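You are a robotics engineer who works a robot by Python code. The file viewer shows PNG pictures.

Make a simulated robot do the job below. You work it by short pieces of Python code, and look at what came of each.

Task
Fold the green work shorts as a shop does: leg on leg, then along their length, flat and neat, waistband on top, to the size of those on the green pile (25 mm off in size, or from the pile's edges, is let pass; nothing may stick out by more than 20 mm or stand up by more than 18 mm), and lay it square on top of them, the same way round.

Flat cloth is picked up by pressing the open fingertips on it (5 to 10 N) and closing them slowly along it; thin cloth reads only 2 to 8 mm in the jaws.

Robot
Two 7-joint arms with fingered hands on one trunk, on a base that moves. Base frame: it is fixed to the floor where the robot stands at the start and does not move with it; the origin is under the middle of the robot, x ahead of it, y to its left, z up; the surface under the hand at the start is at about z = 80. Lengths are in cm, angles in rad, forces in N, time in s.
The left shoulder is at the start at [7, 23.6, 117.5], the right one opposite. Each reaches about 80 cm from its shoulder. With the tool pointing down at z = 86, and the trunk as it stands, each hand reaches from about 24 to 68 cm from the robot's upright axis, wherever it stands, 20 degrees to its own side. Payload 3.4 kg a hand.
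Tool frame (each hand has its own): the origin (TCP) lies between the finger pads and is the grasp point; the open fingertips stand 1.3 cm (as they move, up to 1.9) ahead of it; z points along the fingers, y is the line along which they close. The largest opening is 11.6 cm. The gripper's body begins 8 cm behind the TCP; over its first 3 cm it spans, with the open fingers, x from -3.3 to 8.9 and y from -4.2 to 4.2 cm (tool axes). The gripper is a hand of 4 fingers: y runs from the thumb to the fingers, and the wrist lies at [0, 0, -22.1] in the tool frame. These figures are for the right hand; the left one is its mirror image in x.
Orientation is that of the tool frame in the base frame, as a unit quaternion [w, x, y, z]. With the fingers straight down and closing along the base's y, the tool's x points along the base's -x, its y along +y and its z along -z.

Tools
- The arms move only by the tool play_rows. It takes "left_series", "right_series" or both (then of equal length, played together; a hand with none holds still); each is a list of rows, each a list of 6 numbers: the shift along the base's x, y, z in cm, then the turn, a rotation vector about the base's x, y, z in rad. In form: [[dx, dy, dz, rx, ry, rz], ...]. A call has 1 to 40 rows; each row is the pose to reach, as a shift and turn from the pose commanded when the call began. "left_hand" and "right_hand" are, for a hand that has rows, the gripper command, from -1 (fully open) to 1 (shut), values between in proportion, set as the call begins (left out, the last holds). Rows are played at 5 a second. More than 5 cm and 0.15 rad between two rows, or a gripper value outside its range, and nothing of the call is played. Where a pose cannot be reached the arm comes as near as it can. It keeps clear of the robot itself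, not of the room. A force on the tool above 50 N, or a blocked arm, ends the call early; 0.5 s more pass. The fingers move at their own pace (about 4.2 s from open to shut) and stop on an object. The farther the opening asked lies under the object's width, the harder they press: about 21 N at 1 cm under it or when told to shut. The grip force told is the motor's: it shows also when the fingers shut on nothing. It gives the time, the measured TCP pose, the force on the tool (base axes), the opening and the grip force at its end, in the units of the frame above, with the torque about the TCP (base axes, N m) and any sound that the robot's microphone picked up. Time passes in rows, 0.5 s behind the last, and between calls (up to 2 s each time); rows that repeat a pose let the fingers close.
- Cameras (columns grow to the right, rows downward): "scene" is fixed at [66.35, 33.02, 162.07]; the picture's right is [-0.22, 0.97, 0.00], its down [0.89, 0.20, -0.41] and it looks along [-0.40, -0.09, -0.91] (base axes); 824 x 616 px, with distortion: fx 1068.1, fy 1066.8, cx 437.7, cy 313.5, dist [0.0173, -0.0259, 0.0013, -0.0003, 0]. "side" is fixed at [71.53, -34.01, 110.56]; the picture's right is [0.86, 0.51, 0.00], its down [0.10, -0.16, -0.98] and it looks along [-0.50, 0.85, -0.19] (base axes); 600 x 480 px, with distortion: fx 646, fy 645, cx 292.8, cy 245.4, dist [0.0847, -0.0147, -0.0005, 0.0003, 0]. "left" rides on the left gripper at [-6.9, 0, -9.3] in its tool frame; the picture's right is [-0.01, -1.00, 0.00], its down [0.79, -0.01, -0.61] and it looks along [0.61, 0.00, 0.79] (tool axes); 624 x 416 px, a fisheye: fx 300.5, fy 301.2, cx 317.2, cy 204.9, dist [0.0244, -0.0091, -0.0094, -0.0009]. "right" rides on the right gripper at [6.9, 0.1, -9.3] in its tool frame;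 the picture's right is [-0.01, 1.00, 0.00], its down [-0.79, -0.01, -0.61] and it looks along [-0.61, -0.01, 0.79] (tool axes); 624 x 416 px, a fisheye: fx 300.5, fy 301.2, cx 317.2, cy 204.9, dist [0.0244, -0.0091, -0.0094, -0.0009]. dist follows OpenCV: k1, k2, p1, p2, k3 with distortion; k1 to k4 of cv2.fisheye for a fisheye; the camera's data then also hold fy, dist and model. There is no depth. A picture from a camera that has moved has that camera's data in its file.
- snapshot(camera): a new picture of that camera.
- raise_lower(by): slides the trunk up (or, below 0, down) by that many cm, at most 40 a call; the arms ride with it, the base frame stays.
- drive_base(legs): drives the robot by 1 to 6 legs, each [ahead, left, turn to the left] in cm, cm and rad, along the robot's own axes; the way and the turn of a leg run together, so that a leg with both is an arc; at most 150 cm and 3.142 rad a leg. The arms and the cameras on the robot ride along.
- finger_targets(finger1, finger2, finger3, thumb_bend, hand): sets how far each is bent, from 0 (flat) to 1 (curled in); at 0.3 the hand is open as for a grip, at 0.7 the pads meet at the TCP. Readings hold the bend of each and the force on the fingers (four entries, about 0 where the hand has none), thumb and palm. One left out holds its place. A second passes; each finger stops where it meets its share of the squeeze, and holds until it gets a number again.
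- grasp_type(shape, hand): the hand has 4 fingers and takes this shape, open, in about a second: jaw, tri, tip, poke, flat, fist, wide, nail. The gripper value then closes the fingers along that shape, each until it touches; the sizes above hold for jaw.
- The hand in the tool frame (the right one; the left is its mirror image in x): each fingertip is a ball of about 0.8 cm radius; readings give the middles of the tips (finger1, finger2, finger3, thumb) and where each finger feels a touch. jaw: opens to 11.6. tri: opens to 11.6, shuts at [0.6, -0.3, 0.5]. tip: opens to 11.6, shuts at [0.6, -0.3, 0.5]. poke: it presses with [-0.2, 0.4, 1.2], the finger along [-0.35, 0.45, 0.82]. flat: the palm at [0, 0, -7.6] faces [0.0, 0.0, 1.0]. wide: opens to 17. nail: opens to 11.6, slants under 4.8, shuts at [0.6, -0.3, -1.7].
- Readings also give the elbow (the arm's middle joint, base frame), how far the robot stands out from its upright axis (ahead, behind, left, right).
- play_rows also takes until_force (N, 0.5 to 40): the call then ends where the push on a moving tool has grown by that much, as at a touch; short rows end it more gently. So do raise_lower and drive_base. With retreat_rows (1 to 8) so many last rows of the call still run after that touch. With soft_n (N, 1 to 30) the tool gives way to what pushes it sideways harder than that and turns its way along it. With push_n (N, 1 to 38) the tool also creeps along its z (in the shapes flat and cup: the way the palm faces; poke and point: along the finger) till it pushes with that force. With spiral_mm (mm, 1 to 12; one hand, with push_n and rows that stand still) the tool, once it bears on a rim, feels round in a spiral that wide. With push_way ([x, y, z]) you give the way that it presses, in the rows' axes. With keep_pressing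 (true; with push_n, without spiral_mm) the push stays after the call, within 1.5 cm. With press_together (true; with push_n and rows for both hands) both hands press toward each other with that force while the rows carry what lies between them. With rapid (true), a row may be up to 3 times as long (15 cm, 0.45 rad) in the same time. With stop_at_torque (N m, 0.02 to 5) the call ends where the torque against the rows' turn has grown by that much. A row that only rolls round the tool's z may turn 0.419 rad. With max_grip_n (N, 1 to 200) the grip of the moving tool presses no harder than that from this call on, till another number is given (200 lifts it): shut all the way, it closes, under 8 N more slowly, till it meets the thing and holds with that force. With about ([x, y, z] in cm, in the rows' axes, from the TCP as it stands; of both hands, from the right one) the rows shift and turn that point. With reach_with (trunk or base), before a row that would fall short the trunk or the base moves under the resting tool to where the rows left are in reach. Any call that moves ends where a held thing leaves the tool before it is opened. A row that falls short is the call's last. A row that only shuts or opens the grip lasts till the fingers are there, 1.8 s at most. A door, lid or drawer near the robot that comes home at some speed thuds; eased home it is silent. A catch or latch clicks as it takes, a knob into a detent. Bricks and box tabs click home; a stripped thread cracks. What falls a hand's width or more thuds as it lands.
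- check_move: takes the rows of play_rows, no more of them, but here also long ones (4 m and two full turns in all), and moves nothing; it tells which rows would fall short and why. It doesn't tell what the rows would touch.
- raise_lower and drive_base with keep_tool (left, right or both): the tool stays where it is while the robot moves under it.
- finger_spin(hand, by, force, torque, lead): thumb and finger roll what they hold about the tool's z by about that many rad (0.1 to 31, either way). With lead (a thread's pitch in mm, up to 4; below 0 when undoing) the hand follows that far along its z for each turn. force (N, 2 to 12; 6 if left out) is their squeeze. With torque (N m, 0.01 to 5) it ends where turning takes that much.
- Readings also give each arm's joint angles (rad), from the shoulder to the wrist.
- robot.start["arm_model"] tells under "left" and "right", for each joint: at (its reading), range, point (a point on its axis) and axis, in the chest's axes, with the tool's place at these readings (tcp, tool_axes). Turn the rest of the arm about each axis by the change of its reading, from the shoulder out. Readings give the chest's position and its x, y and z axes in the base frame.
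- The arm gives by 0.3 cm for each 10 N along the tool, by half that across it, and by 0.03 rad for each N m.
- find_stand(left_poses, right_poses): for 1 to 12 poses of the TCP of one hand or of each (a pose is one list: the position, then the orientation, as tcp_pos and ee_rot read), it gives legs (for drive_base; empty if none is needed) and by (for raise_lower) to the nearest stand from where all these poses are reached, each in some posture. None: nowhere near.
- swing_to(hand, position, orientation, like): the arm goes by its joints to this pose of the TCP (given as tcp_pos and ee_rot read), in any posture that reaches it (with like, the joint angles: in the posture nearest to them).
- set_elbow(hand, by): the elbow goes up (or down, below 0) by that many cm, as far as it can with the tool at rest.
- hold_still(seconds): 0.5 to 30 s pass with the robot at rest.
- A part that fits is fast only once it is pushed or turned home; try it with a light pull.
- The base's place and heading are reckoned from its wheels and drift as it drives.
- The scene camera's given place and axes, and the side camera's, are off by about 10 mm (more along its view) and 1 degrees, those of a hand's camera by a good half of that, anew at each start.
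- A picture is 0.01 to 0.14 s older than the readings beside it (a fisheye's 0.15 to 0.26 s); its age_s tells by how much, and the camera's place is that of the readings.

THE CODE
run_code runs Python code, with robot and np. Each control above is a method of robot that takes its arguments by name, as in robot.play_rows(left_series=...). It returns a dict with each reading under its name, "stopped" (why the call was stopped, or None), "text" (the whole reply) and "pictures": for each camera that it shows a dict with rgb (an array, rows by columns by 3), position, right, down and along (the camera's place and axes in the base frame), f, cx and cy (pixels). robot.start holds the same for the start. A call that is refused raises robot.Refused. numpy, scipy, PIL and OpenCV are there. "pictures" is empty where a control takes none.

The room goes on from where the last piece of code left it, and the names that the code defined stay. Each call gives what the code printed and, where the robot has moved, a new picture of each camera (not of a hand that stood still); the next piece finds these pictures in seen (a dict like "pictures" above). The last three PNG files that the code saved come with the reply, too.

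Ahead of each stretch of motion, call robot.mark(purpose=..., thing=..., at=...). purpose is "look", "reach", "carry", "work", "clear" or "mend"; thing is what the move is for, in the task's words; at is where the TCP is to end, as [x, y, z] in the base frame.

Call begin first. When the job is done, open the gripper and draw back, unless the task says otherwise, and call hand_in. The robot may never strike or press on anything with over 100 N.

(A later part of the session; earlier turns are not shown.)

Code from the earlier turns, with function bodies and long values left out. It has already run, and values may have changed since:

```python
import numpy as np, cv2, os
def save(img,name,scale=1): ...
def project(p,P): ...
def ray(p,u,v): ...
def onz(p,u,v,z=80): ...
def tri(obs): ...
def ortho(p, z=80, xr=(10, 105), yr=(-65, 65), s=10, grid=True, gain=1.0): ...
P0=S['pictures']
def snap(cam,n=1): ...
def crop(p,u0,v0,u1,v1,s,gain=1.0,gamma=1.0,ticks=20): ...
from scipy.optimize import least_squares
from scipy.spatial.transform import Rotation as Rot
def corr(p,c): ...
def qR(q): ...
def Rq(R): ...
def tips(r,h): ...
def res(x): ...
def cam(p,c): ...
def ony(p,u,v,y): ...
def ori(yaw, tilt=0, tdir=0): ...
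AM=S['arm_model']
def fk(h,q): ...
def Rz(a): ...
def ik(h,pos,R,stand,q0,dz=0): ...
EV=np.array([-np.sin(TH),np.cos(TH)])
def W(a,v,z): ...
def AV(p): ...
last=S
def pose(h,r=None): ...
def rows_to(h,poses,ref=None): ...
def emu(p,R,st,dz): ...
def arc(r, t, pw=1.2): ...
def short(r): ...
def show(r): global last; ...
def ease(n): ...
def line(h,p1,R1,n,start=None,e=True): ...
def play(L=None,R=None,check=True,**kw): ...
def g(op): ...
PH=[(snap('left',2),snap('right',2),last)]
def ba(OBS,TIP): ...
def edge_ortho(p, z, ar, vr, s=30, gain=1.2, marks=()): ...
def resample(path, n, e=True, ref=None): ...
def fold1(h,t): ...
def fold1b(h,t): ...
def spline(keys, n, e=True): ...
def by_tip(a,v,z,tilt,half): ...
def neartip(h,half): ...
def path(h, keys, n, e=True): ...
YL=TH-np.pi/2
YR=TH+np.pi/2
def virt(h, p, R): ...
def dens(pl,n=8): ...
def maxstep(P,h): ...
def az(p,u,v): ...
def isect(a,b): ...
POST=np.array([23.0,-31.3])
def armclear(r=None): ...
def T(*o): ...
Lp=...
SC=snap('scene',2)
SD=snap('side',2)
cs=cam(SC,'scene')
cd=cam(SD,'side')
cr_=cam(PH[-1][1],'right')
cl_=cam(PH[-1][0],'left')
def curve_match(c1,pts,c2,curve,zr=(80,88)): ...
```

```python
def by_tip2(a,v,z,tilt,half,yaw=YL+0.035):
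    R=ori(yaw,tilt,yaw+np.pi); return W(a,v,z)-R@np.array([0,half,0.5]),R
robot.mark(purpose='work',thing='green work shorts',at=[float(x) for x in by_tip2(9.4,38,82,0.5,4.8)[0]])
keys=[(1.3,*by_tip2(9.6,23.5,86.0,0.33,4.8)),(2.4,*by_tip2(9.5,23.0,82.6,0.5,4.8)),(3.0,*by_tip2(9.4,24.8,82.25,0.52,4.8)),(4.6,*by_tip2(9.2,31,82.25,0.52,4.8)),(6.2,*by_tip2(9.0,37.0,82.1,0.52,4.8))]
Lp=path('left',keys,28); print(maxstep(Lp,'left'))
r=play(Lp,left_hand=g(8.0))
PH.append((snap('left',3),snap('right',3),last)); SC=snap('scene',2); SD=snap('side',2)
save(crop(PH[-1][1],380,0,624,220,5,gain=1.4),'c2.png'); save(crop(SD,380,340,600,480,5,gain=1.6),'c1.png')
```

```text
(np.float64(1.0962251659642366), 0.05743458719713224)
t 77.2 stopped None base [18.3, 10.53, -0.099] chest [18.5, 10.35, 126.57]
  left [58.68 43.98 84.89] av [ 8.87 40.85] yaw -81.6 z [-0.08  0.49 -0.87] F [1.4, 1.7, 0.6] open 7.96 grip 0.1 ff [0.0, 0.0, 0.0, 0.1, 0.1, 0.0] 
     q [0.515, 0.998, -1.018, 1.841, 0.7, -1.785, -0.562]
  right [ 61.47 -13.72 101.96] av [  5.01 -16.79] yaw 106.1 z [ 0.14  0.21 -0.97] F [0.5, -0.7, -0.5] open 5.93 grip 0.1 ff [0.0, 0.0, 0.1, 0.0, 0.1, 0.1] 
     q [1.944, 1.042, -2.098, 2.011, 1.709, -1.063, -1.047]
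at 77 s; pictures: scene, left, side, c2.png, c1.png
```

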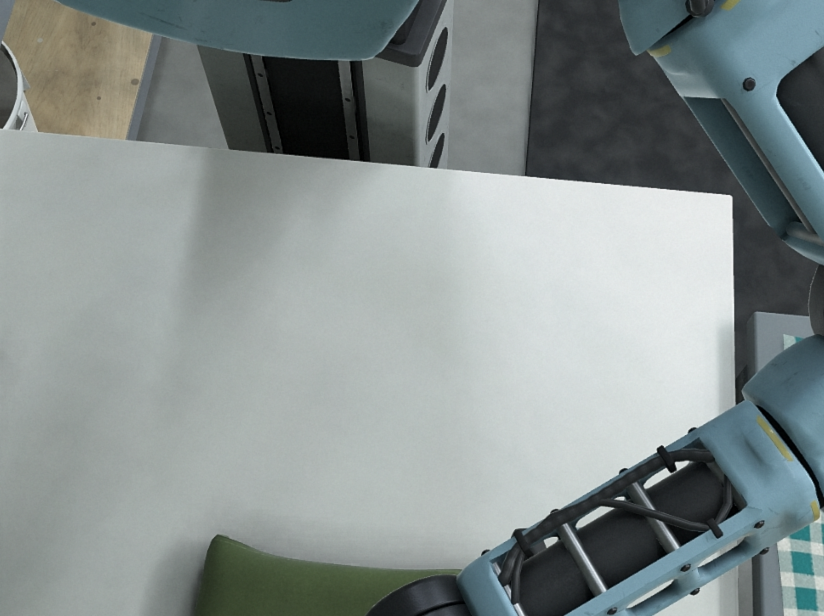

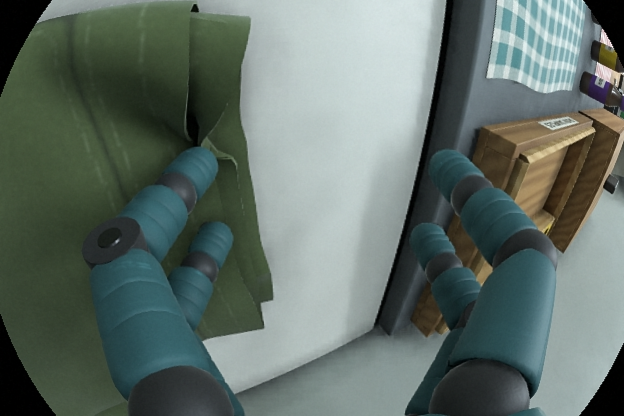

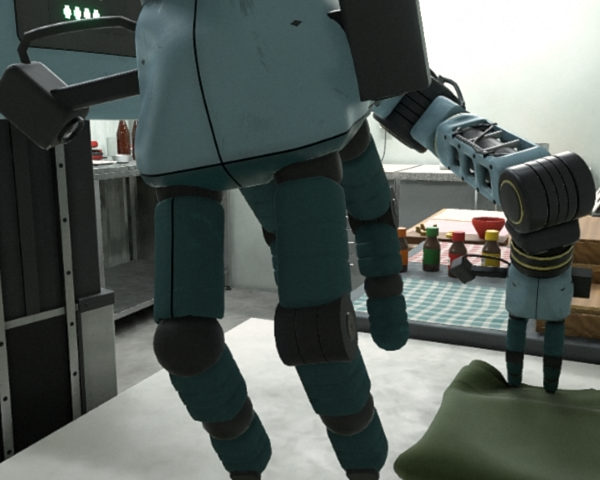

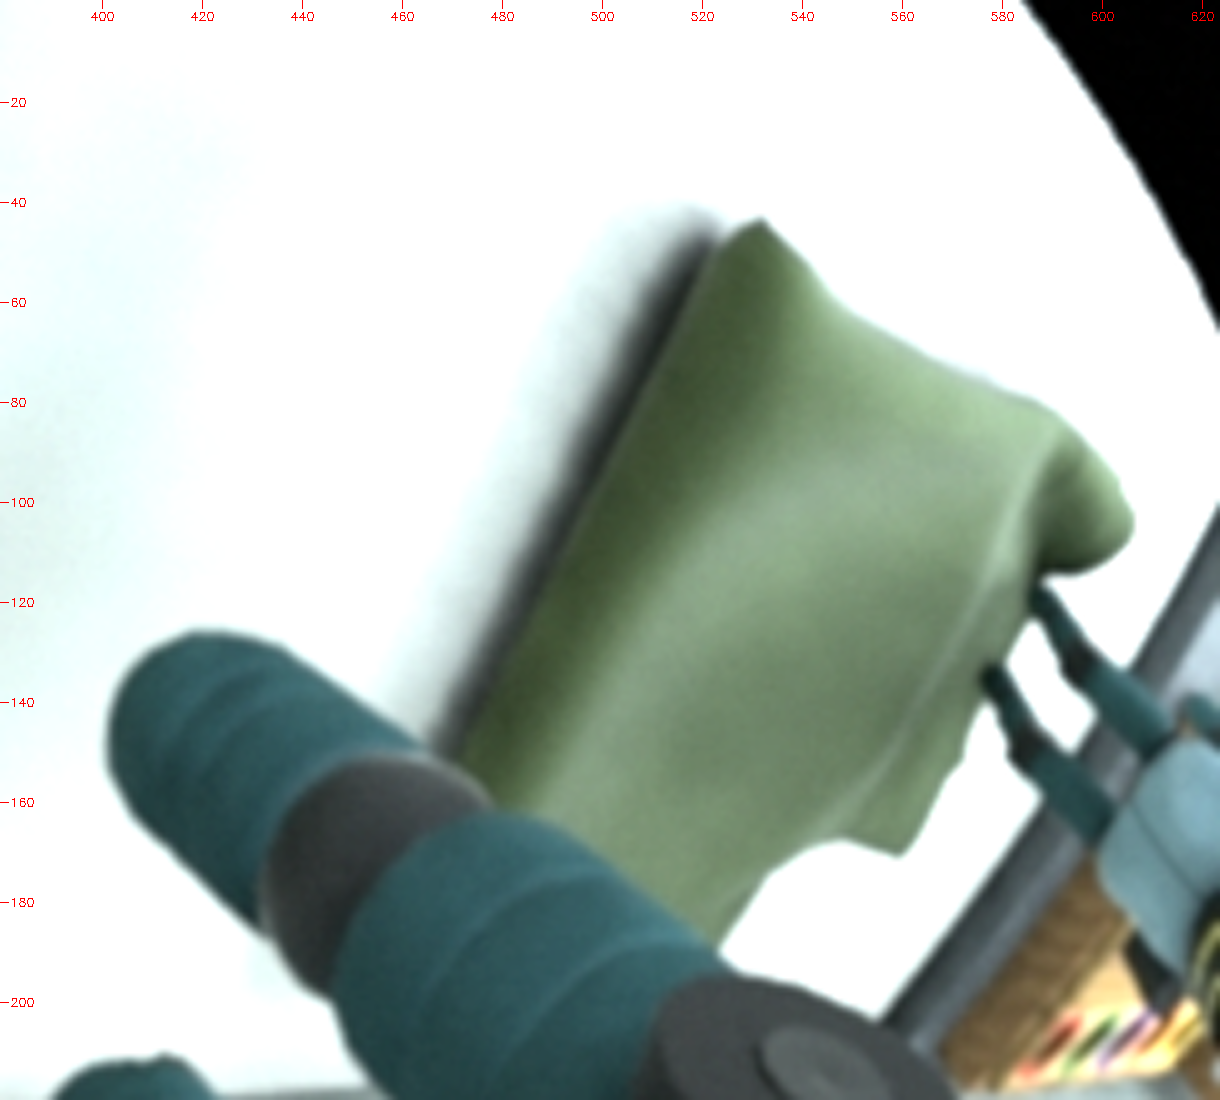

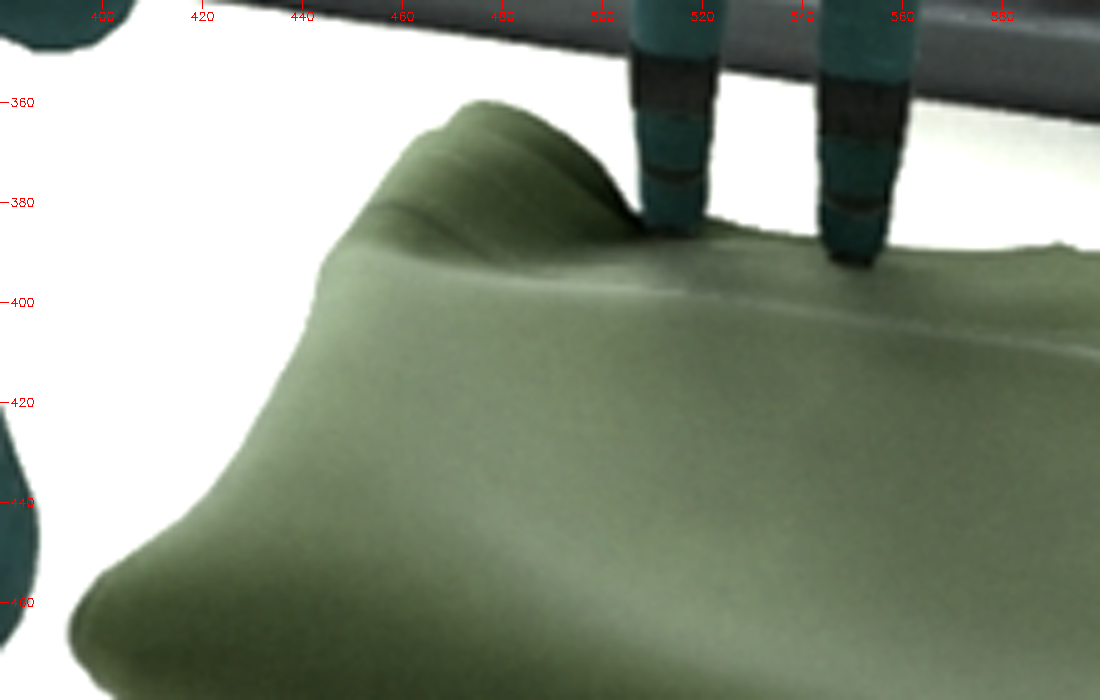

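```python
cs=cam(SC,'scene'); cd=cam(SD,'side'); cr_=cam(PH[-1][1],'right'); cl_=cam(PH[-1][0],'left')
save(crop(PH[-1][0],60,0,300,350,4,gain=2.0),'c1.png')
save(edge_ortho(cl_,81.2,(-3,35),(15,50),30,1.7,[AV(t) for t in tips(last,'left')]),'c3.png'); print(tips(last,'left'))
```

```text
[[57.36 39.86 82.09]
 [61.08 40.36 82.11]
 [59.92 48.62 86.82]
 [56.1  48.06 86.86]]
at 77 s; pictures: c1.png, c3.png
```

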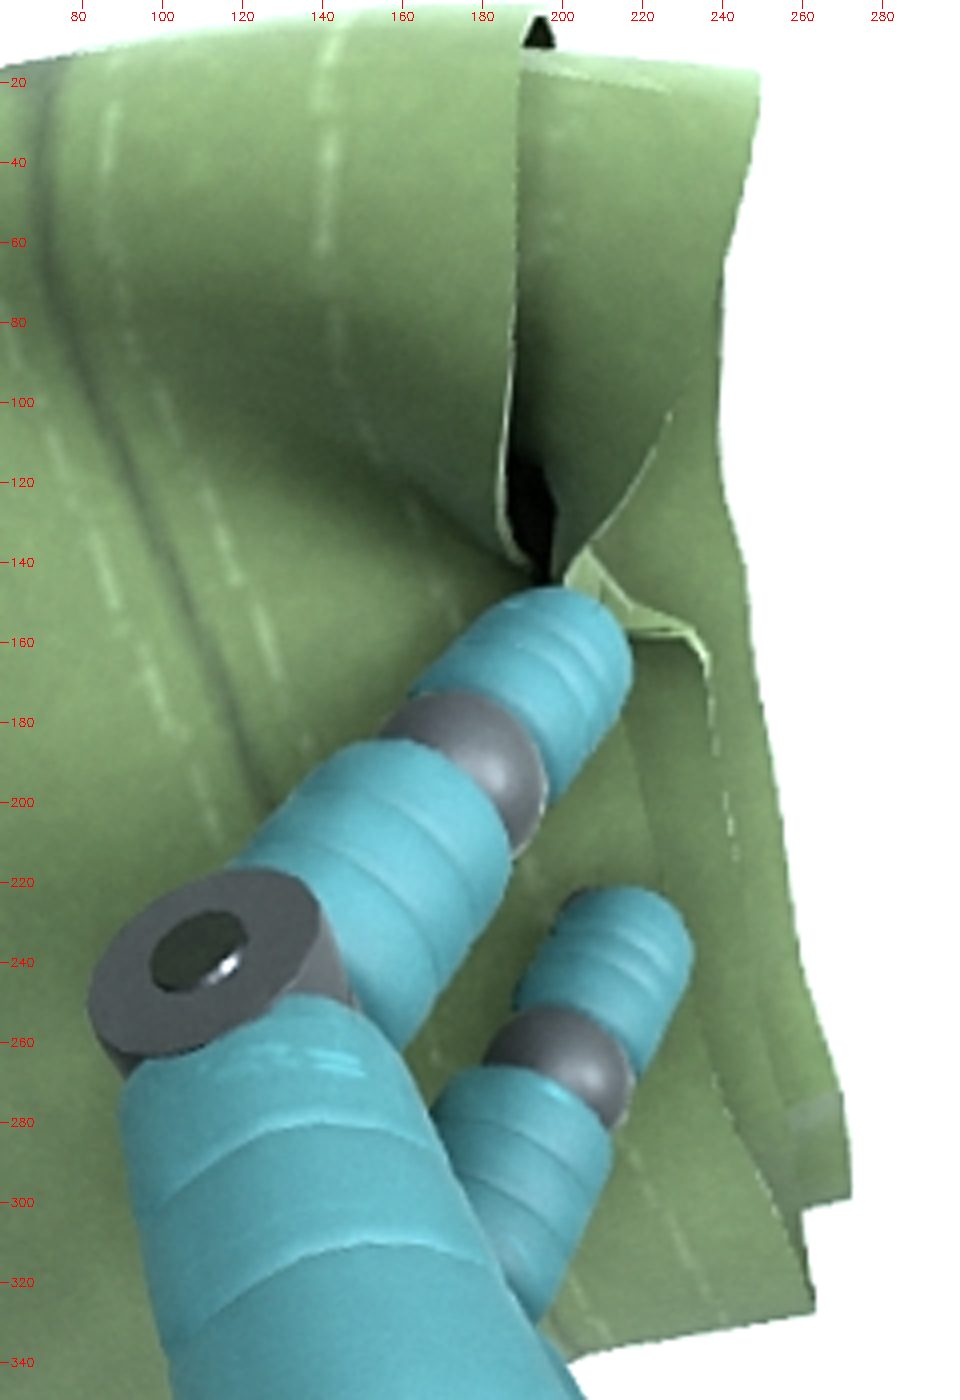

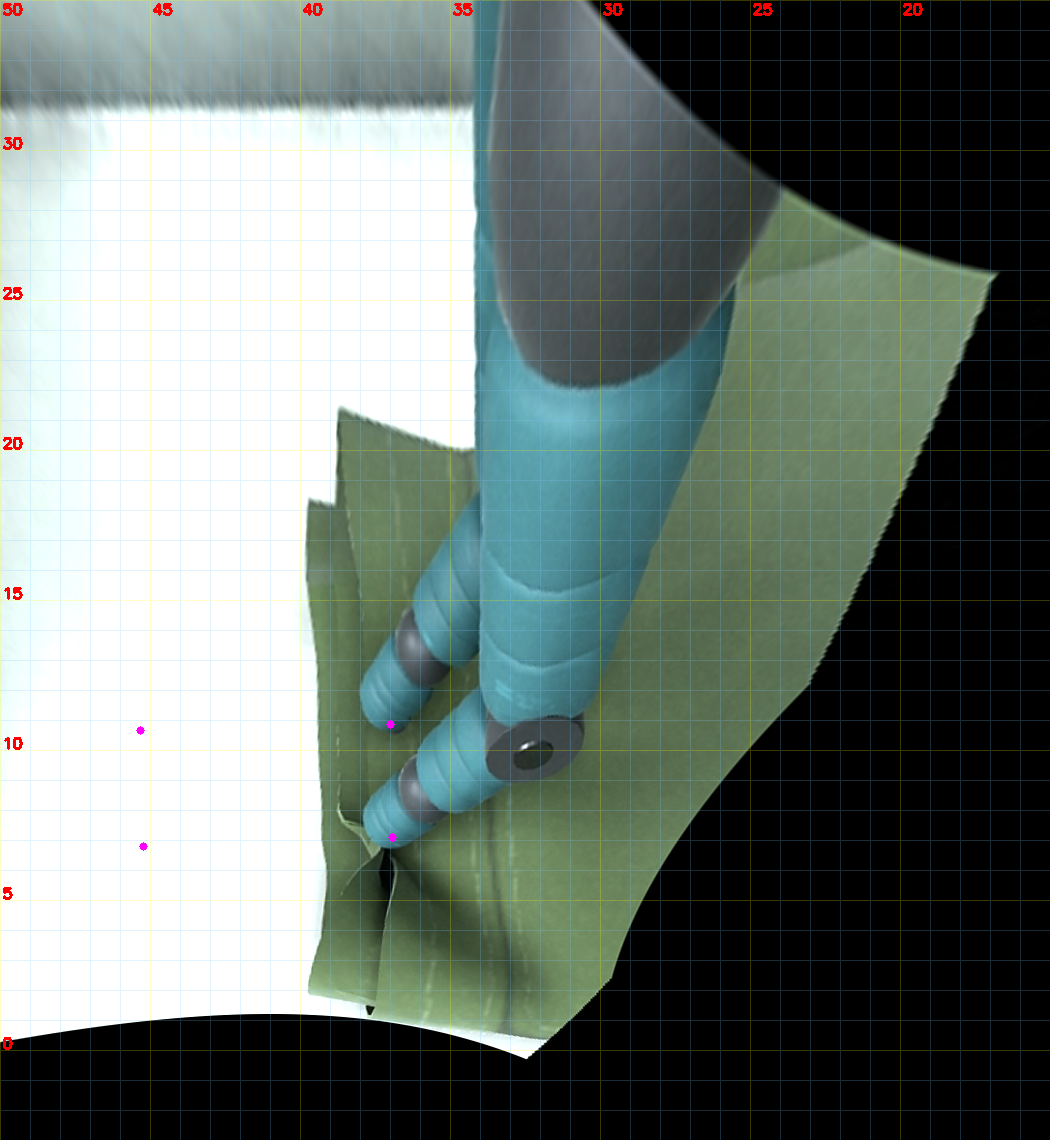

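```python
robot.mark(purpose='clear',thing='green work shorts',at=[float(x) for x in W(9,33,102)])
keys=[(1.0,*by_tip2(9.0,39.3,82.1,0.5,4.8)),(1.8,*by_tip2(9.0,41.0,83.3,0.45,4.8)),(3.0,W(9,42,92),ori(YL+0.03,0.15,YL+np.pi)),(4.8,W(9,31,102),ori(YL,0.15,YL))]
Lp=path('left',keys,20); print(maxstep(Lp,'left'))
r=play(Lp)
PH.append((snap('left',3),snap('right',3),last)); SC=snap('scene',2); SD=snap('side',2)
cs=cam(SC,'scene'); cd=cam(SD,'side'); cr_=cam(PH[-1][1],'right'); cl_=cam(PH[-1][0],'left')
save(crop(PH[-1][1],380,0,624,220,5,gain=1.4),'c2.png'); save(crop(SD,380,340,600,480,5,gain=1.6),'c1.png')
save(edge_ortho(cl_,81.8,(-5,36),(-40,50),16,1.7),'c3.png')
```

```text
(np.float64(2.088283102770692), 0.09019647274349189)
t 81.8 stopped None base [18.3, 10.53, -0.099] chest [18.49, 10.36, 126.57]
  left [ 59.88  34.24 102.03] av [ 8.95 31.04] yaw -83.1 z [ 0.02 -0.14 -0.99] F [0.0, -0.5, -0.5] open 7.96 grip 0.1 ff [0.0, 0.0, 0.0, 0.0, 0.0, 0.1] 
     q [0.621, 1.311, -0.635, 2.18, 1.473, -1.566, -0.595]
  right [ 61.47 -13.71 101.96] av [  5.01 -16.78] yaw 106.1 z [ 0.14  0.21 -0.97] F [0.7, -0.7, -0.7] open 5.93 grip 0.1 ff [0.1, 0.0, 0.0, 0.0, 0.0, 0.0] 
     q [1.944, 1.042, -2.098, 2.011, 1.709, -1.063, -1.047]
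at 82 s; pictures: scene, left, side, c2.png, c1.png, c3.png
```

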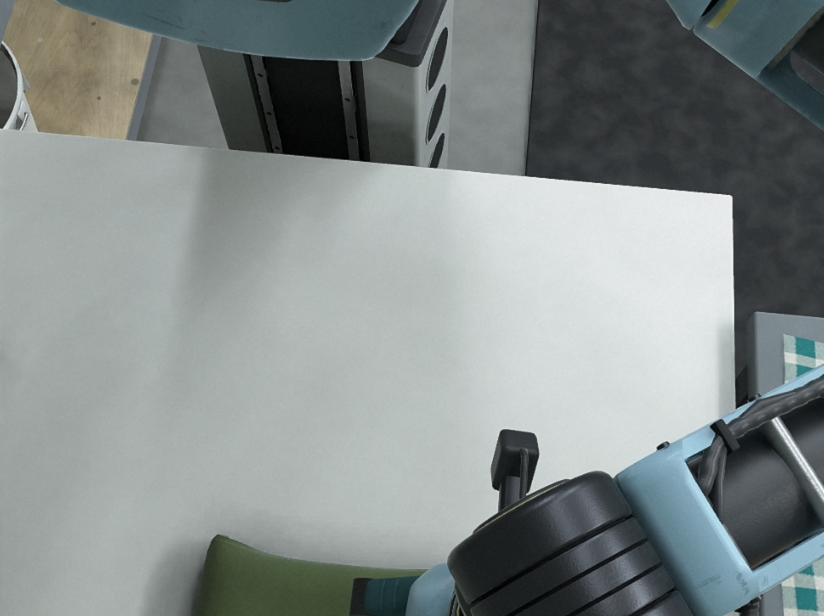

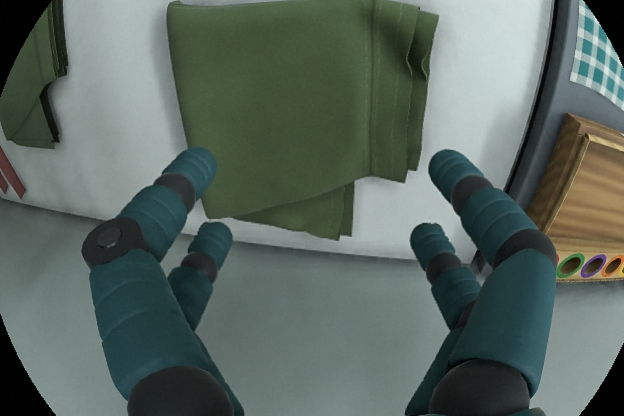

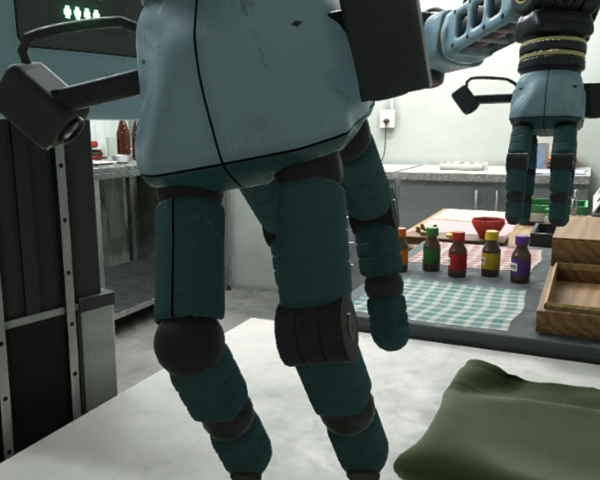

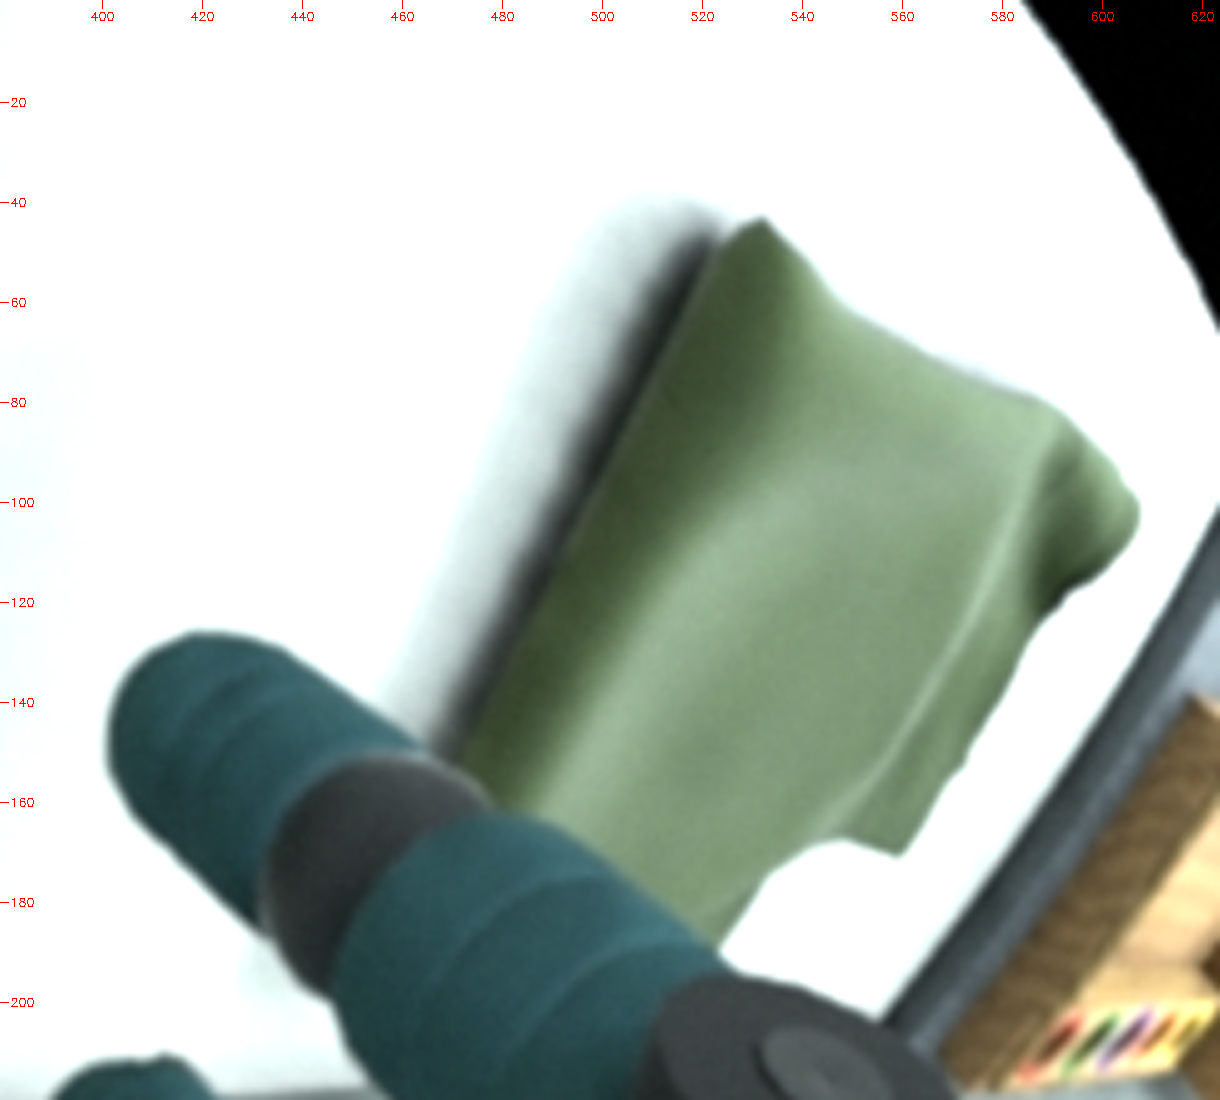

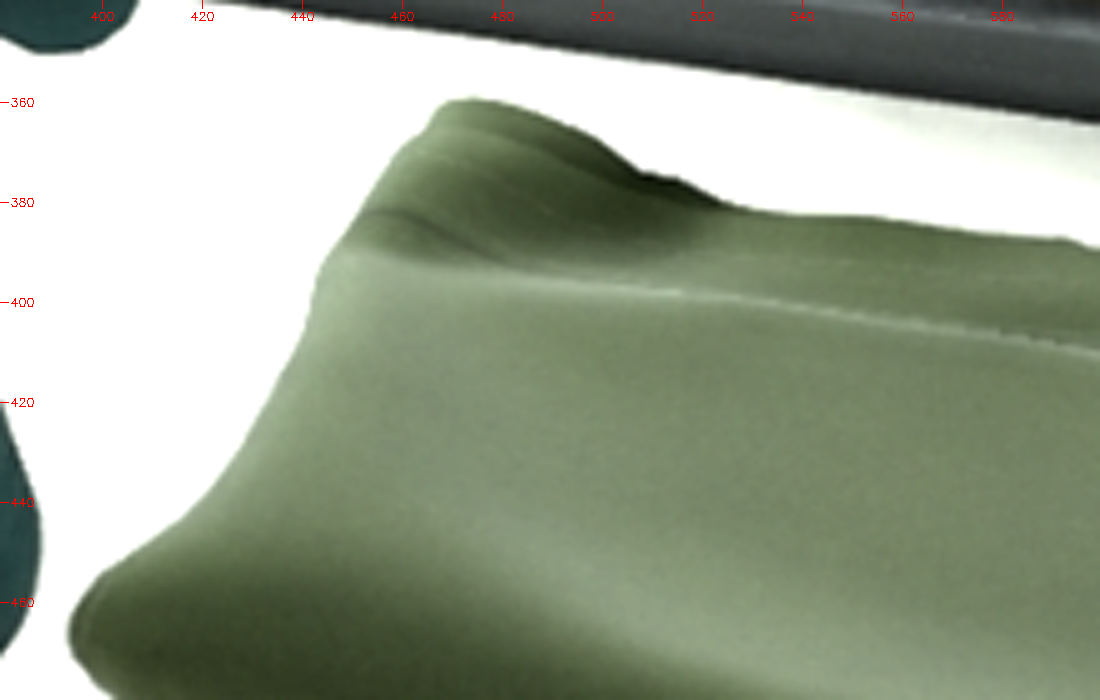

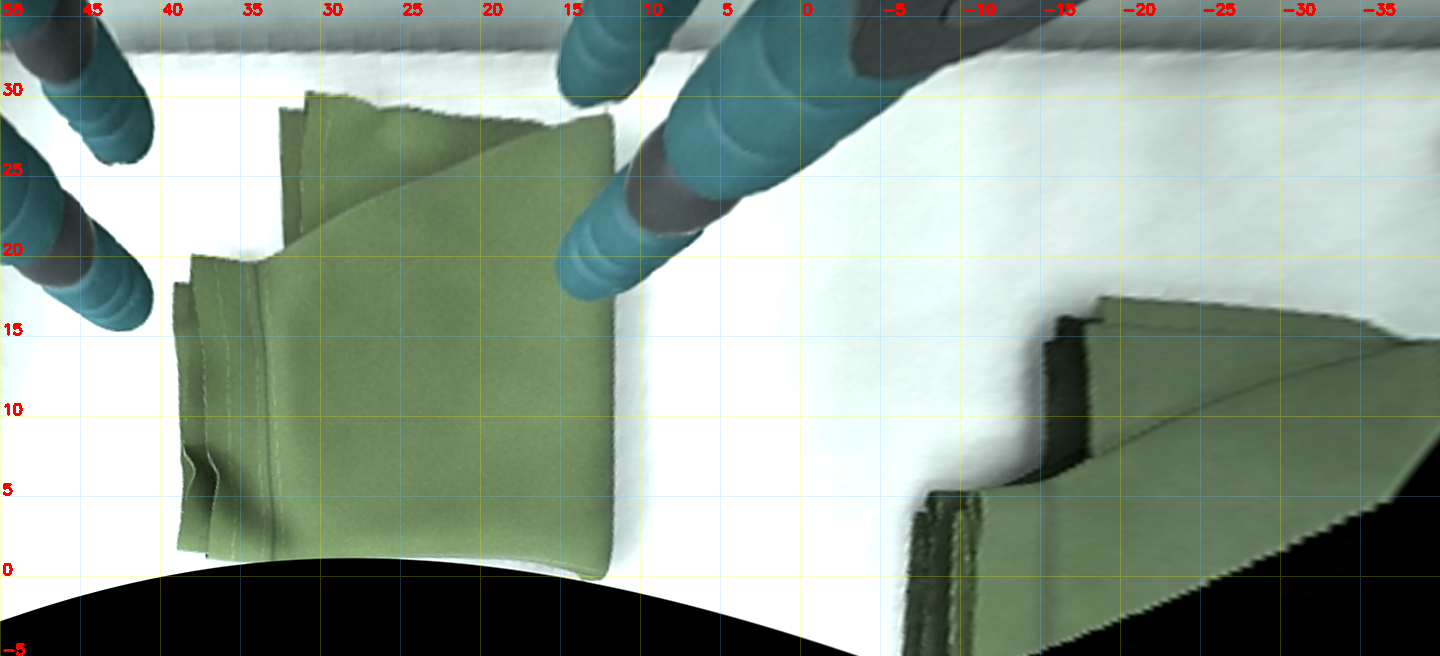

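```python
def onv(p,u,v,vv):
    d=ray(p,u,v); o=np.array(p['position']); t=(vv-AV(o)[1])/(d[:2]@EV); X=o+t*d; return np.r_[AV(X),X[2]]
print('tube top',onv(cd,473,359.5,39),'waist edge mid',onv(cd,560,383.5,38.3))
print('ridge at hem',onv(cd,560,403,32.5))
print('loop lower silhouette',[onv(cr_,u,v,12.6) for u,v in [(500,93),(480,133)]])
print('loop top glint',[onv(cr_,u,v,15.5) for u,v in [(520,115),(498,145)]],onv(cd,520,452,15.0))
print('fold far end',T((cl_,209,217),(cam(PH[-4][0],'left'),150,210)))
save(crop(PH[-1][0],150,0,460,260,4,gain=1.9),'c1.png')
def sim(h,poses,stand,dz,q=None):
    q=np.array(last[h+'_joint angles']) if q is None else q; out=[]
    for p,R in poses:
        q,e,P=ik(h,p,R,stand,q,dz)
        seg=np.vstack([np.linspace(P[1],P[3],30),np.linspace(P[3],P[5],30)]); s2=seg[:,:2]
        cl=np.linalg.norm(s2-np.c_[np.minimum(s2[:,0],POST[0]),np.minimum(s2[:,1],POST[1])],axis=1).min()-4.6
        cs_=np.linalg.norm(np.vstack([seg,np.linspace(P[5],p,20)])-P0['side']['position'],axis=1).min()
        out.append((AV(p),p[2],q.copy(),round(e,2),P[3],round(cl,1),round(cs_,1)))
    return out
for tilt in [0.7,0.87]:
  RG=ori(YR,tilt,YR)
  ps=[(W(12,0,90),RG),(W(14.3,14.8,83),RG),(W(12,10,92),RG),(W(3,-2,95),RG),(W(0.3,-15,94),RG),(W(0.3,-25,90),RG),(W(0.3,-33,86),RG),(W(0.3,-38,87),RG),(W(0.3,-34,97),ori(YR,0.3,YR)),(W(0.3,-30,86),ori(YR))]
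  for st,dz in [((18.3,10.5,-.1),-4),((19.5,9,0.1),-4)]:
    print(tilt,st,dz)
    for o in sim('right',ps,st,dz): print('  ',*o)
```

```text
tube top [ 2.29 39.   83.09] waist edge mid [11.84 38.3  82.03]
ridge at hem [12.03 32.5  82.14]
loop lower silhouette [array([ 7.93, 12.6 , 80.4 ]), array([14.75, 12.6 , 80.39])]
loop top glint [array([ 9.33, 15.5 , 82.99]), array([15.31, 15.5 , 82.14])] [ 9.54 15.   84.67]
fold far end (array([22.9 , 13.85, 84.44]), array([2.67, 2.67]))
0.7 (18.3, 10.5, -0.1) -4
   [12. -0.] 90.0 [ 1.58  0.63 -1.79  1.53  2.23 -0.98 -1.15] 0.01 [ 45.35 -29.72 113.11] 9.8 20.2
   [14.3 14.8] 83.0 [ 1.44  0.15 -1.83  1.19  2.18 -0.81 -1.06] 0.0 [ 49.9  -17.63 109.09] 12.9 27.2
   [12. 10.] 92.0 [ 1.63  0.39 -1.79  1.5   2.2  -0.88 -0.93] 0.0 [ 48.48 -24.05 114.5 ] 11.8 24.4
   [ 3. -2.] 95.0 [ 1.73  0.94 -1.81  1.99  2.18 -0.97 -0.97] 0.0 [ 39.11 -35.83 115.75] 5.8 22.9
   [  0.3 -15. ] 94.0 [ 1.72  1.28 -1.82  1.93  2.25 -1.21 -1.3 ] 0.0 [ 30.99 -39.94 114.28] 0.6 15.2
   [  0.3 -25. ] 90.0 [ 1.64  1.32 -1.85  1.65  2.29 -1.34 -1.63] 0.0 [ 29.79 -40.29 113.29] -0.2 12.9
   [  0.3 -33. ] 86.0 [ 1.54  1.25 -1.87  1.29  2.35 -1.44 -1.91] 0.01 [ 31.66 -39.72 112.23] 1.0 17.2
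   [  0.3 -38. ] 87.0 [ 1.53  1.18 -1.86  1.04  2.37 -1.58 -2.04] 0.0 [ 33.41 -39.06 112.11] 2.1 19.5
   [  0.3 -34. ] 97.0 [ 1.83  1.34 -1.74  1.62  1.93 -1.64 -1.49] 0.01 [ 29.28 -40.35 115.31] -0.5 12.4
   [  0.3 -30. ] 86.0 [ 1.69  1.27 -1.87  1.9   1.54 -1.38 -1.16] 0.01 [ 31.11 -39.92 113.84] 0.6 15.0
0.7 (19.5, 9, 0.1) -4
   [12. -0.] 90.0 [ 1.69  0.96 -1.92  1.83  2.18 -0.85 -1.03] 0.0 [ 48.87 -32.75 114.65] 12.2 18.0
   [14.3 14.8] 83.0 [ 1.54  0.44 -1.95  1.52  2.12 -0.62 -0.86] 0.0 [ 55.62 -20.42 111.53] 13.9 20.9
   [12. 10.] 92.0 [ 1.75  0.68 -1.92  1.8   2.14 -0.74 -0.77] 0.0 [ 53.16 -26.57 116.49] 13.7 20.4
   [ 3. -2.] 95.0 [ 1.85  1.28 -1.93  2.24  2.08 -0.93 -0.84] 0.0 [ 41.78 -38.05 115.36] 8.9 22.0
   [  0.3 -15. ] 94.0 [ 1.85  1.69 -1.92  2.17  2.15 -1.24 -1.22] 0.0 [ 31.44 -41.14 112.31] 2.9 15.2
   [  0.3 -25. ] 90.0 [ 1.81  1.76 -1.98  1.89  2.18 -1.37 -1.56] 0.0 [ 29.62 -41.21 111.71] 1.8 12.9
   [  0.3 -33. ] 86.0 [ 1.77  1.69 -2.07  1.56  2.25 -1.43 -1.87] 0.0 [ 31.36 -41.13 111.94] 2.9 17.2
   [  0.3 -38. ] 87.0 [ 1.77  1.63 -2.06  1.34  2.28 -1.55 -1.99] 0.0 [ 32.8  -40.99 112.25] 3.8 19.5
   [  0.3 -34. ] 97.0 [ 1.93  1.76 -1.74  1.86  1.86 -1.73 -1.42] 0.01 [ 29.83 -41.23 112.16] 1.9 12.4
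   [  0.3 -30. ] 86.0 [ 1.76  1.69 -1.93  2.14  1.46 -1.44 -1.12] 0.01 [ 31.43 -41.15 112.31] 2.9 15.0
0.87 (18.3, 10.5, -0.1) -4
   [12. -0.] 90.0 [ 1.47  0.68 -1.71  1.49  2.36 -0.97 -1.32] 0.01 [ 44.41 -30.72 110.66] 9.2 19.2
   [14.3 14.8] 83.0 [ 1.33  0.21 -1.76  1.18  2.3  -0.78 -1.26] 0.0 [ 49.09 -19.2  106.58] 12.7 27.0
   [12. 10.] 92.0 [ 1.53  0.46 -1.74  1.51  2.31 -0.83 -1.11] 0.0 [ 47.68 -25.76 111.94] 11.3 23.4
   [ 3. -2.] 95.0 [ 1.6   1.01 -1.74  1.96  2.31 -0.93 -1.15] 0.0 [ 37.8  -36.83 113.46] 4.9 21.2
   [  0.3 -15. ] 94.0 [ 1.57  1.3  -1.74  1.86  2.4  -1.21 -1.46] 0.0 [ 30.42 -40.12 113.  ] 0.2 14.0
   [  0.3 -25. ] 90.0 [ 1.5   1.31 -1.76  1.53  2.45 -1.39 -1.76] 0.0 [ 30.24 -40.14 112.16] 0.1 14.4
   [  0.3 -33. ] 86.0 [ 1.4   1.19 -1.78  1.11  2.5  -1.56 -2.03] 0.01 [ 33.09 -39.07 110.63] 1.9 19.8
   [  0.3 -38. ] 87.0 [ 1.39  1.08 -1.77  0.78  2.5  -1.74 -2.16] 0.01 [ 35.76 -37.78 110.11] 3.7 21.8
   [  0.3 -34. ] 97.0 [ 1.73  1.34 -1.62  1.62  1.91 -1.66 -1.48] 0.01 [ 29.34 -40.37 114.74] -0.5 12.4
   [  0.3 -30. ] 86.0 [ 1.59  1.28 -1.76  1.9   1.52 -1.41 -1.16] 0.01 [ 30.98 -39.95 113.08] 0.5 15.0
0.87 (19.5, 9, 0.1) -4
   [12. -0.] 90.0 [ 1.57  1.02 -1.85  1.8   2.36 -0.81 -1.25] 0.01 [ 47.76 -33.87 112.58] 11.7 17.2
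   [14.3 14.8] 83.0 [ 1.43  0.52 -1.88  1.51  2.3  -0.56 -1.14] 0.0 [ 54.75 -22.35 109.  ] 13.9 20.5
   [12. 10.] 92.0 [ 1.65  0.76 -1.89  1.8   2.29 -0.65 -1.  ] 0.0 [ 52.27 -28.42 114.26] 13.4 19.6
   [ 3. -2.] 95.0 [ 1.73  1.36 -1.88  2.21  2.24 -0.85 -1.07] 0.0 [ 40.1  -38.94 113.87] 8.0 20.6
   [  0.3 -15. ] 94.0 [ 1.72  1.71 -1.88  2.1   2.33 -1.2  -1.42] 0.0 [ 30.77 -41.2  112.36] 2.5 14.0
   [  0.3 -25. ] 90.0 [ 1.69  1.73 -1.95  1.78  2.39 -1.37 -1.74] 0.0 [ 30.29 -41.22 112.15] 2.2 14.4
   [  0.3 -33. ] 86.0 [ 1.62  1.61 -2.04  1.4   2.48 -1.48 -2.03] 0.01 [ 33.24 -40.92 112.19] 4.0 19.8
   [  0.3 -38. ] 87.0 [ 1.62  1.54 -2.04  1.15  2.52 -1.63 -2.14] 0.0 [ 35.2  -40.54 112.26] 5.2 21.8
   [  0.3 -34. ] 97.0 [ 1.82  1.75 -1.64  1.86  1.88 -1.72 -1.43] 0.01 [ 29.73 -41.26 112.67] 1.9 12.4
   [  0.3 -30. ] 86.0 [ 1.65  1.68 -1.83  2.14  1.47 -1.43 -1.12] 0.01 [ 31.49 -41.15 112.65] 3.0 15.0
at 82 s; pictures: c1.png
```

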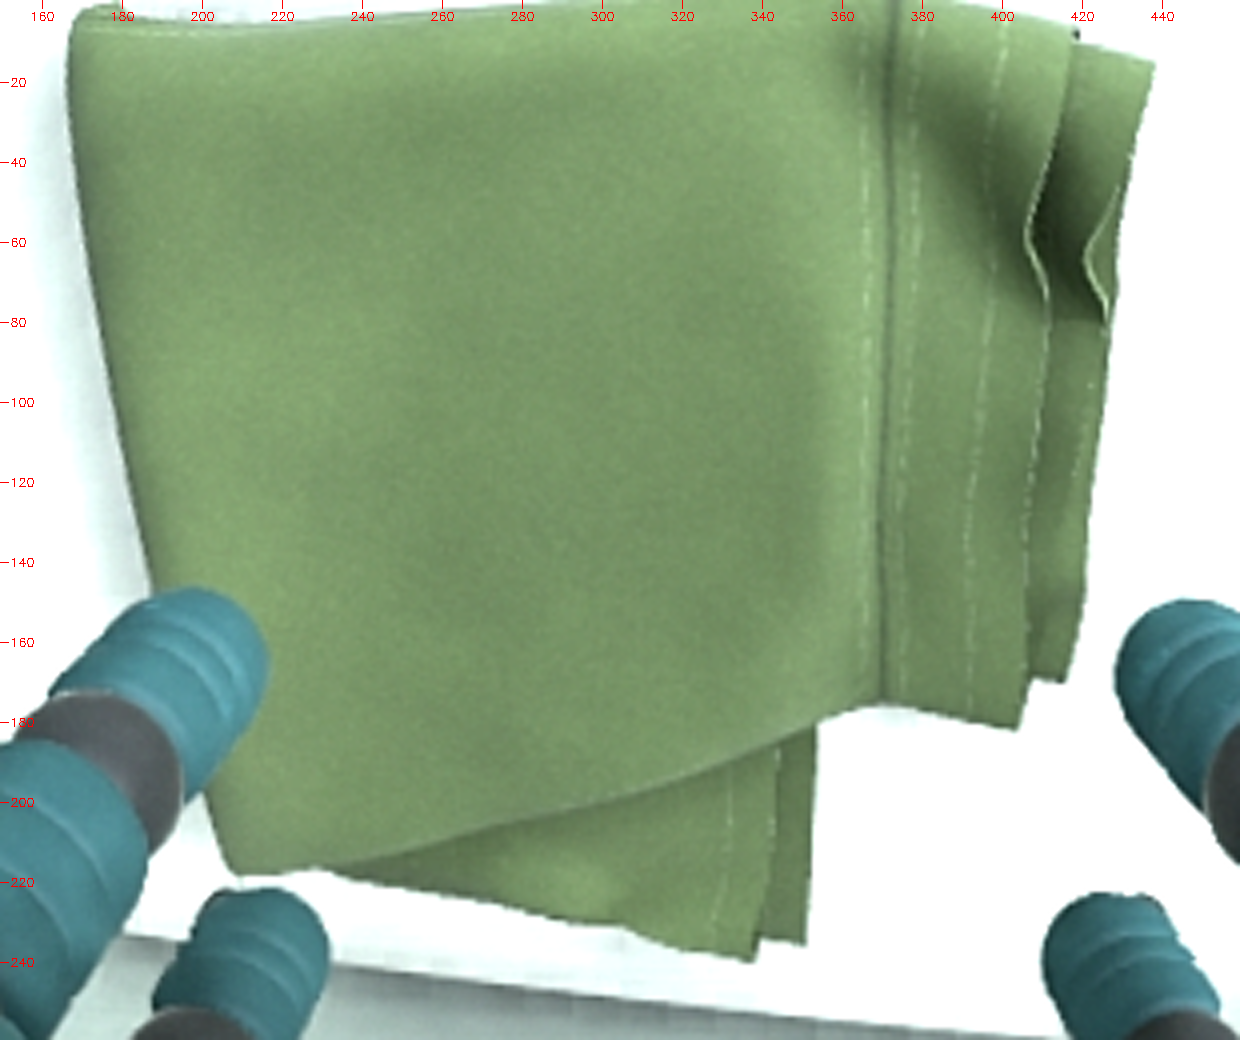

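```python
def selfmotion(h,q,dz_elbow):
    q=np.array(q,float); p0,R0,P=fk(h,q); zt=P[3][2]+dz_elbow; z0=P[3][2]
    rg=np.array(AM[h]['range'])
    for z in np.linspace(z0,zt,8)[1:]:
        qq=q.copy()
        def f(x):
            p,R,P=fk(h,x); return np.r_[p-p0,20*Rot.from_matrix(R@R0.T).as_rotvec(),0.3*(P[3][2]-z),0.01*(x-qq)]
        q=least_squares(f,np.clip(q,rg[:,0]+.06,rg[:,1]-.06),bounds=(rg[:,0]+.05,rg[:,1]-.05)).x
    return q
def densify(ps,n=4):
    out=[]
    for (p0,R0),(p1,R1) in zip(ps,ps[1:]): out+=line(None,p1,R1,n,start=(p0,R0),e=False)
    return out
RG=ori(YR,0.8,YR)
ps=[pose('right'),(W(12,0,90),RG),(W(14.3,14.8,83),RG),(W(12,10,92),RG),(W(3,-2,95),RG),(W(0.3,-15,94),RG),(W(0.3,-25,90),RG),(W(0.3,-33,86),RG),(W(0.3,-38,87),RG),(W(0.3,-34,97),ori(YR,0.3,YR)),(W(-10,-33,86),ori(YR)),(W(-12,-12,86),ori(YR))]
for de,st,dz in [(-15,(18.3,10.5,-.1),9),(-20,(18.3,10.5,-.1),3),(-15,(19.5,11,0.05),9),(0,(20,11,0.2),9)]:
    q=selfmotion('right',last['right_joint angles'],de); print(de,st,dz,q)
    for o in sim('right',densify(ps,3),st,dz,q)[2::3]: print('  ',*o)
```

```text
-15 (18.3, 10.5, -0.1) 9 [ 0.81  0.95 -0.79  2.01  1.3  -1.6  -1.08]
   [12.  0.] 90.0 [ 0.69  0.39 -0.83  1.27  1.5  -1.32 -1.33] 0.0 [ 40.3  -23.86 107.65] 10.6 22.0
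   [14.3 14.8] 83.0 [ 0.77 -0.09 -0.94  0.69  1.4  -1.09 -1.45] 0.01 [ 43.52 -10.78 108.32] 13.1 34.4
   [12. 10.] 92.0 [ 0.73  0.22 -0.91  1.3   1.38 -1.25 -1.12] 0.0 [ 42.   -19.29 107.35] 12.4 29.0
   [ 3. -2.] 95.0 [ 0.5   0.71 -0.74  1.82  1.55 -1.32 -1.1 ] 0.0 [ 33.76 -31.03 108.05] 4.7 22.4
   [  0.3 -15. ] 94.0 [ 0.36  0.97 -0.55  1.73  1.79 -1.4  -1.43] 0.0 [ 29.   -35.99 111.6 ] 0.0 14.4
   [  0.3 -25. ] 90.0 [ 0.4   0.96 -0.54  1.34  1.82 -1.54 -1.76] 0.0 [ 29.84 -35.88 111.79] 0.6 13.7
   [  0.3 -33. ] 86.0 [ 0.62  0.82 -0.61  0.78  1.73 -1.68 -2.11] 0.01 [ 34.57 -33.78 111.72] 4.2 18.7
   [  0.3 -38. ] 87.0 [ 0.94  0.69 -0.71  0.21  1.59 -1.78 -2.41] 0.38 [ 40.79 -31.33 115.13] 7.9 20.4
   [  0.3 -34. ] 97.0 [ 0.61  1.2  -0.63  1.59  1.57 -1.59 -1.55] 0.0 [ 29.07 -39.2  118.32] -0.5 12.4
   [-10. -33.] 86.0 [ 0.26  1.49 -0.83  2.    1.23 -1.1  -1.23] 0.0 [ 23.32 -40.87 122.71] -4.4 23.4
   [-12. -12.] 86.0 [ 0.29  1.02 -1.    2.34  0.75 -1.54 -0.64] 0.0 [ 27.07 -36.09 111.11] -1.4 35.8
-20 (18.3, 10.5, -0.1) 3 [ 0.6   0.77 -0.5   2.01  1.14 -1.8  -1.15]
   [12.  0.] 90.0 [ 0.62  0.29 -0.55  1.41  1.31 -1.56 -1.21] 0.0 [ 39.87 -21.69 100.25] 11.4 22.6
   [14.3 14.8] 83.0 [ 0.68 -0.07 -0.72  0.99  1.14 -1.28 -1.26] 0.0 [ 42.21 -11.61 100.84] 13.1 35.4
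   [12. 10.] 92.0 [ 0.66  0.11 -0.66  1.43  1.19 -1.5  -1.03] 0.0 [ 41.41 -16.71 100.22] 12.8 30.5
   [ 3. -2.] 95.0 [ 0.4   0.48 -0.4   1.92  1.39 -1.66 -0.99] 0.0 [ 33.87 -26.32  98.59] 6.9 22.4
   [  0.3 -15. ] 94.0 [ 0.25  0.7  -0.13  1.83  1.59 -1.77 -1.26] 0.0 [ 29.41 -31.64 100.67] 1.3 14.4
   [  0.3 -25. ] 90.0 [ 0.3   0.78 -0.1   1.48  1.59 -1.84 -1.6 ] 0.0 [ 29.62 -33.3  102.41] 1.1 13.7
   [  0.3 -33. ] 86.0 [ 0.48  0.78 -0.18  1.03  1.51 -1.88 -1.93] 0.0 [ 32.83 -33.61 104.3 ] 3.2 18.7
   [  0.3 -38. ] 87.0 [ 0.73  0.78 -0.27  0.68  1.41 -1.95 -2.13] 0.01 [ 36.46 -33.8  107.43] 5.2 20.9
   [  0.3 -34. ] 97.0 [ 0.5   0.98 -0.17  1.63  1.36 -1.96 -1.51] 0.0 [ 30.77 -36.93 108.06] 1.0 12.4
   [-10. -33.] 86.0 [-0.36  1.    0.21  2.12  1.02 -1.69 -1.44] 0.0 [ 18.44 -36.66 106.15] -4.6 23.4
   [-12. -12.] 86.0 [-0.04  0.72 -0.48  2.46  0.66 -1.96 -0.87] 0.21 [ 23.02 -30.69  98.89] -4.0 35.8
-15 (19.5, 11, 0.05) 9 [ 0.81  0.95 -0.79  2.01  1.3  -1.6  -1.08]
   [12.  0.] 90.0 [ 0.55  0.69 -0.78  1.53  1.6  -1.2  -1.25] 0.0 [ 42.09 -27.28 108.4 ] 12.0 21.1
   [14.3 14.8] 83.0 [ 0.64  0.23 -0.96  1.12  1.41 -1.02 -1.24] 0.0 [ 45.61 -15.34 105.7 ] 15.1 31.4
   [12. 10.] 92.0 [ 0.63  0.5  -0.89  1.57  1.43 -1.15 -1.  ] 0.0 [ 44.6  -22.58 107.28] 14.2 26.8
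   [ 3. -2.] 95.0 [ 0.33  1.04 -0.68  2.02  1.69 -1.1  -1.09] 0.0 [ 36.17 -34.42 112.55] 6.6 22.2
   [  0.3 -15. ] 94.0 [ 0.07  1.4  -0.51  1.89  2.13 -1.07 -1.59] 0.0 [ 32.09 -38.75 120.67] 3.2 14.4
   [  0.3 -25. ] 90.0 [ 0.07  1.34 -0.51  1.5   2.19 -1.28 -1.9 ] 0.0 [ 32.2  -38.27 118.87] 3.3 13.7
   [  0.3 -33. ] 86.0 [ 0.28  1.14 -0.57  1.01  2.05 -1.53 -2.14] 0.01 [ 34.94 -36.   114.65] 5.5 18.7
   [  0.3 -38. ] 87.0 [ 0.51  1.05 -0.62  0.65  1.93 -1.71 -2.3 ] 0.01 [ 38.42 -34.53 114.37] 8.0 20.9
   [  0.3 -34. ] 97.0 [ 0.27  1.7  -0.63  1.74  1.95 -1.21 -1.64] 0.0 [ 30.97 -39.43 128.7 ] 2.4 12.4
   [-10. -33.] 86.0 [ 0.1   1.84 -0.95  2.1   1.35 -0.71 -1.15] 0.01 [ 30.34 -39.12 131.49] 2.0 23.4
   [-12. -12.] 86.0 [ 0.16  1.28 -0.99  2.46  0.74 -1.35 -0.47] 0.23 [ 32.28 -37.53 116.71] 3.5 34.3
0 (20, 11, 0.2) 9 [ 1.94  1.04 -2.1   2.01  1.71 -1.06 -1.05]
   [12.  0.] 90.0 [ 1.34  1.09 -1.95  1.71  2.35 -0.64 -1.5 ] 0.01 [ 50.48 -30.4  121.98] 15.9 17.9
   [14.3 14.8] 83.0 [ 1.19  0.56 -1.94  1.36  2.36 -0.44 -1.39] 0.0 [ 56.24 -18.19 116.39] 17.7 22.8
   [12. 10.] 92.0 [ 1.49  0.84 -2.08  1.77  2.28 -0.45 -1.2 ] 0.0 [ 55.08 -25.02 123.47] 17.5 21.8
   [ 3. -2.] 95.0 [ 1.61  1.44 -2.18  2.16  2.12 -0.63 -1.31] 0.0 [ 42.81 -35.89 125.  ] 11.7 21.5
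   [  0.3 -15. ] 94.0 [ 1.61  1.78 -2.17  2.    2.25 -0.97 -1.72] 0.0 [ 33.89 -38.11 124.63] 5.7 14.4
   [  0.3 -25. ] 90.0 [ 1.62  1.71 -2.3   1.6   2.45 -1.13 -2.09] 0.0 [ 35.72 -37.89 124.43] 7.0 13.7
   [  0.3 -33. ] 86.0 [ 1.27  1.46 -2.23  1.12  2.81 -1.26 -2.47] 0.02 [ 41.52 -36.25 123.19] 10.9 18.4
   [  0.3 -38. ] 87.0 [ 0.93  1.38 -1.87  0.8   2.81 -1.47 -2.54] 0.01 [ 42.67 -35.4  121.  ] 11.7 20.3
   [  0.3 -34. ] 97.0 [ 1.01  1.92 -1.43  1.84  1.98 -1.17 -1.71] 0.0 [ 31.58 -37.98 130.33] 4.0 12.4
   [-10. -33.] 86.0 [ 0.84  2.   -1.76  2.16  1.29 -0.7  -1.22] 0.01 [ 30.22 -37.68 131.81] 2.6 23.4
   [-12. -12.] 86.0 [ 0.9   1.47 -1.85  2.46  0.79 -1.11 -0.3 ] 2.26 [ 40.83 -36.4  122.41] 10.5 29.9
at 82 s; pictures: none, as the robot has not moved
```

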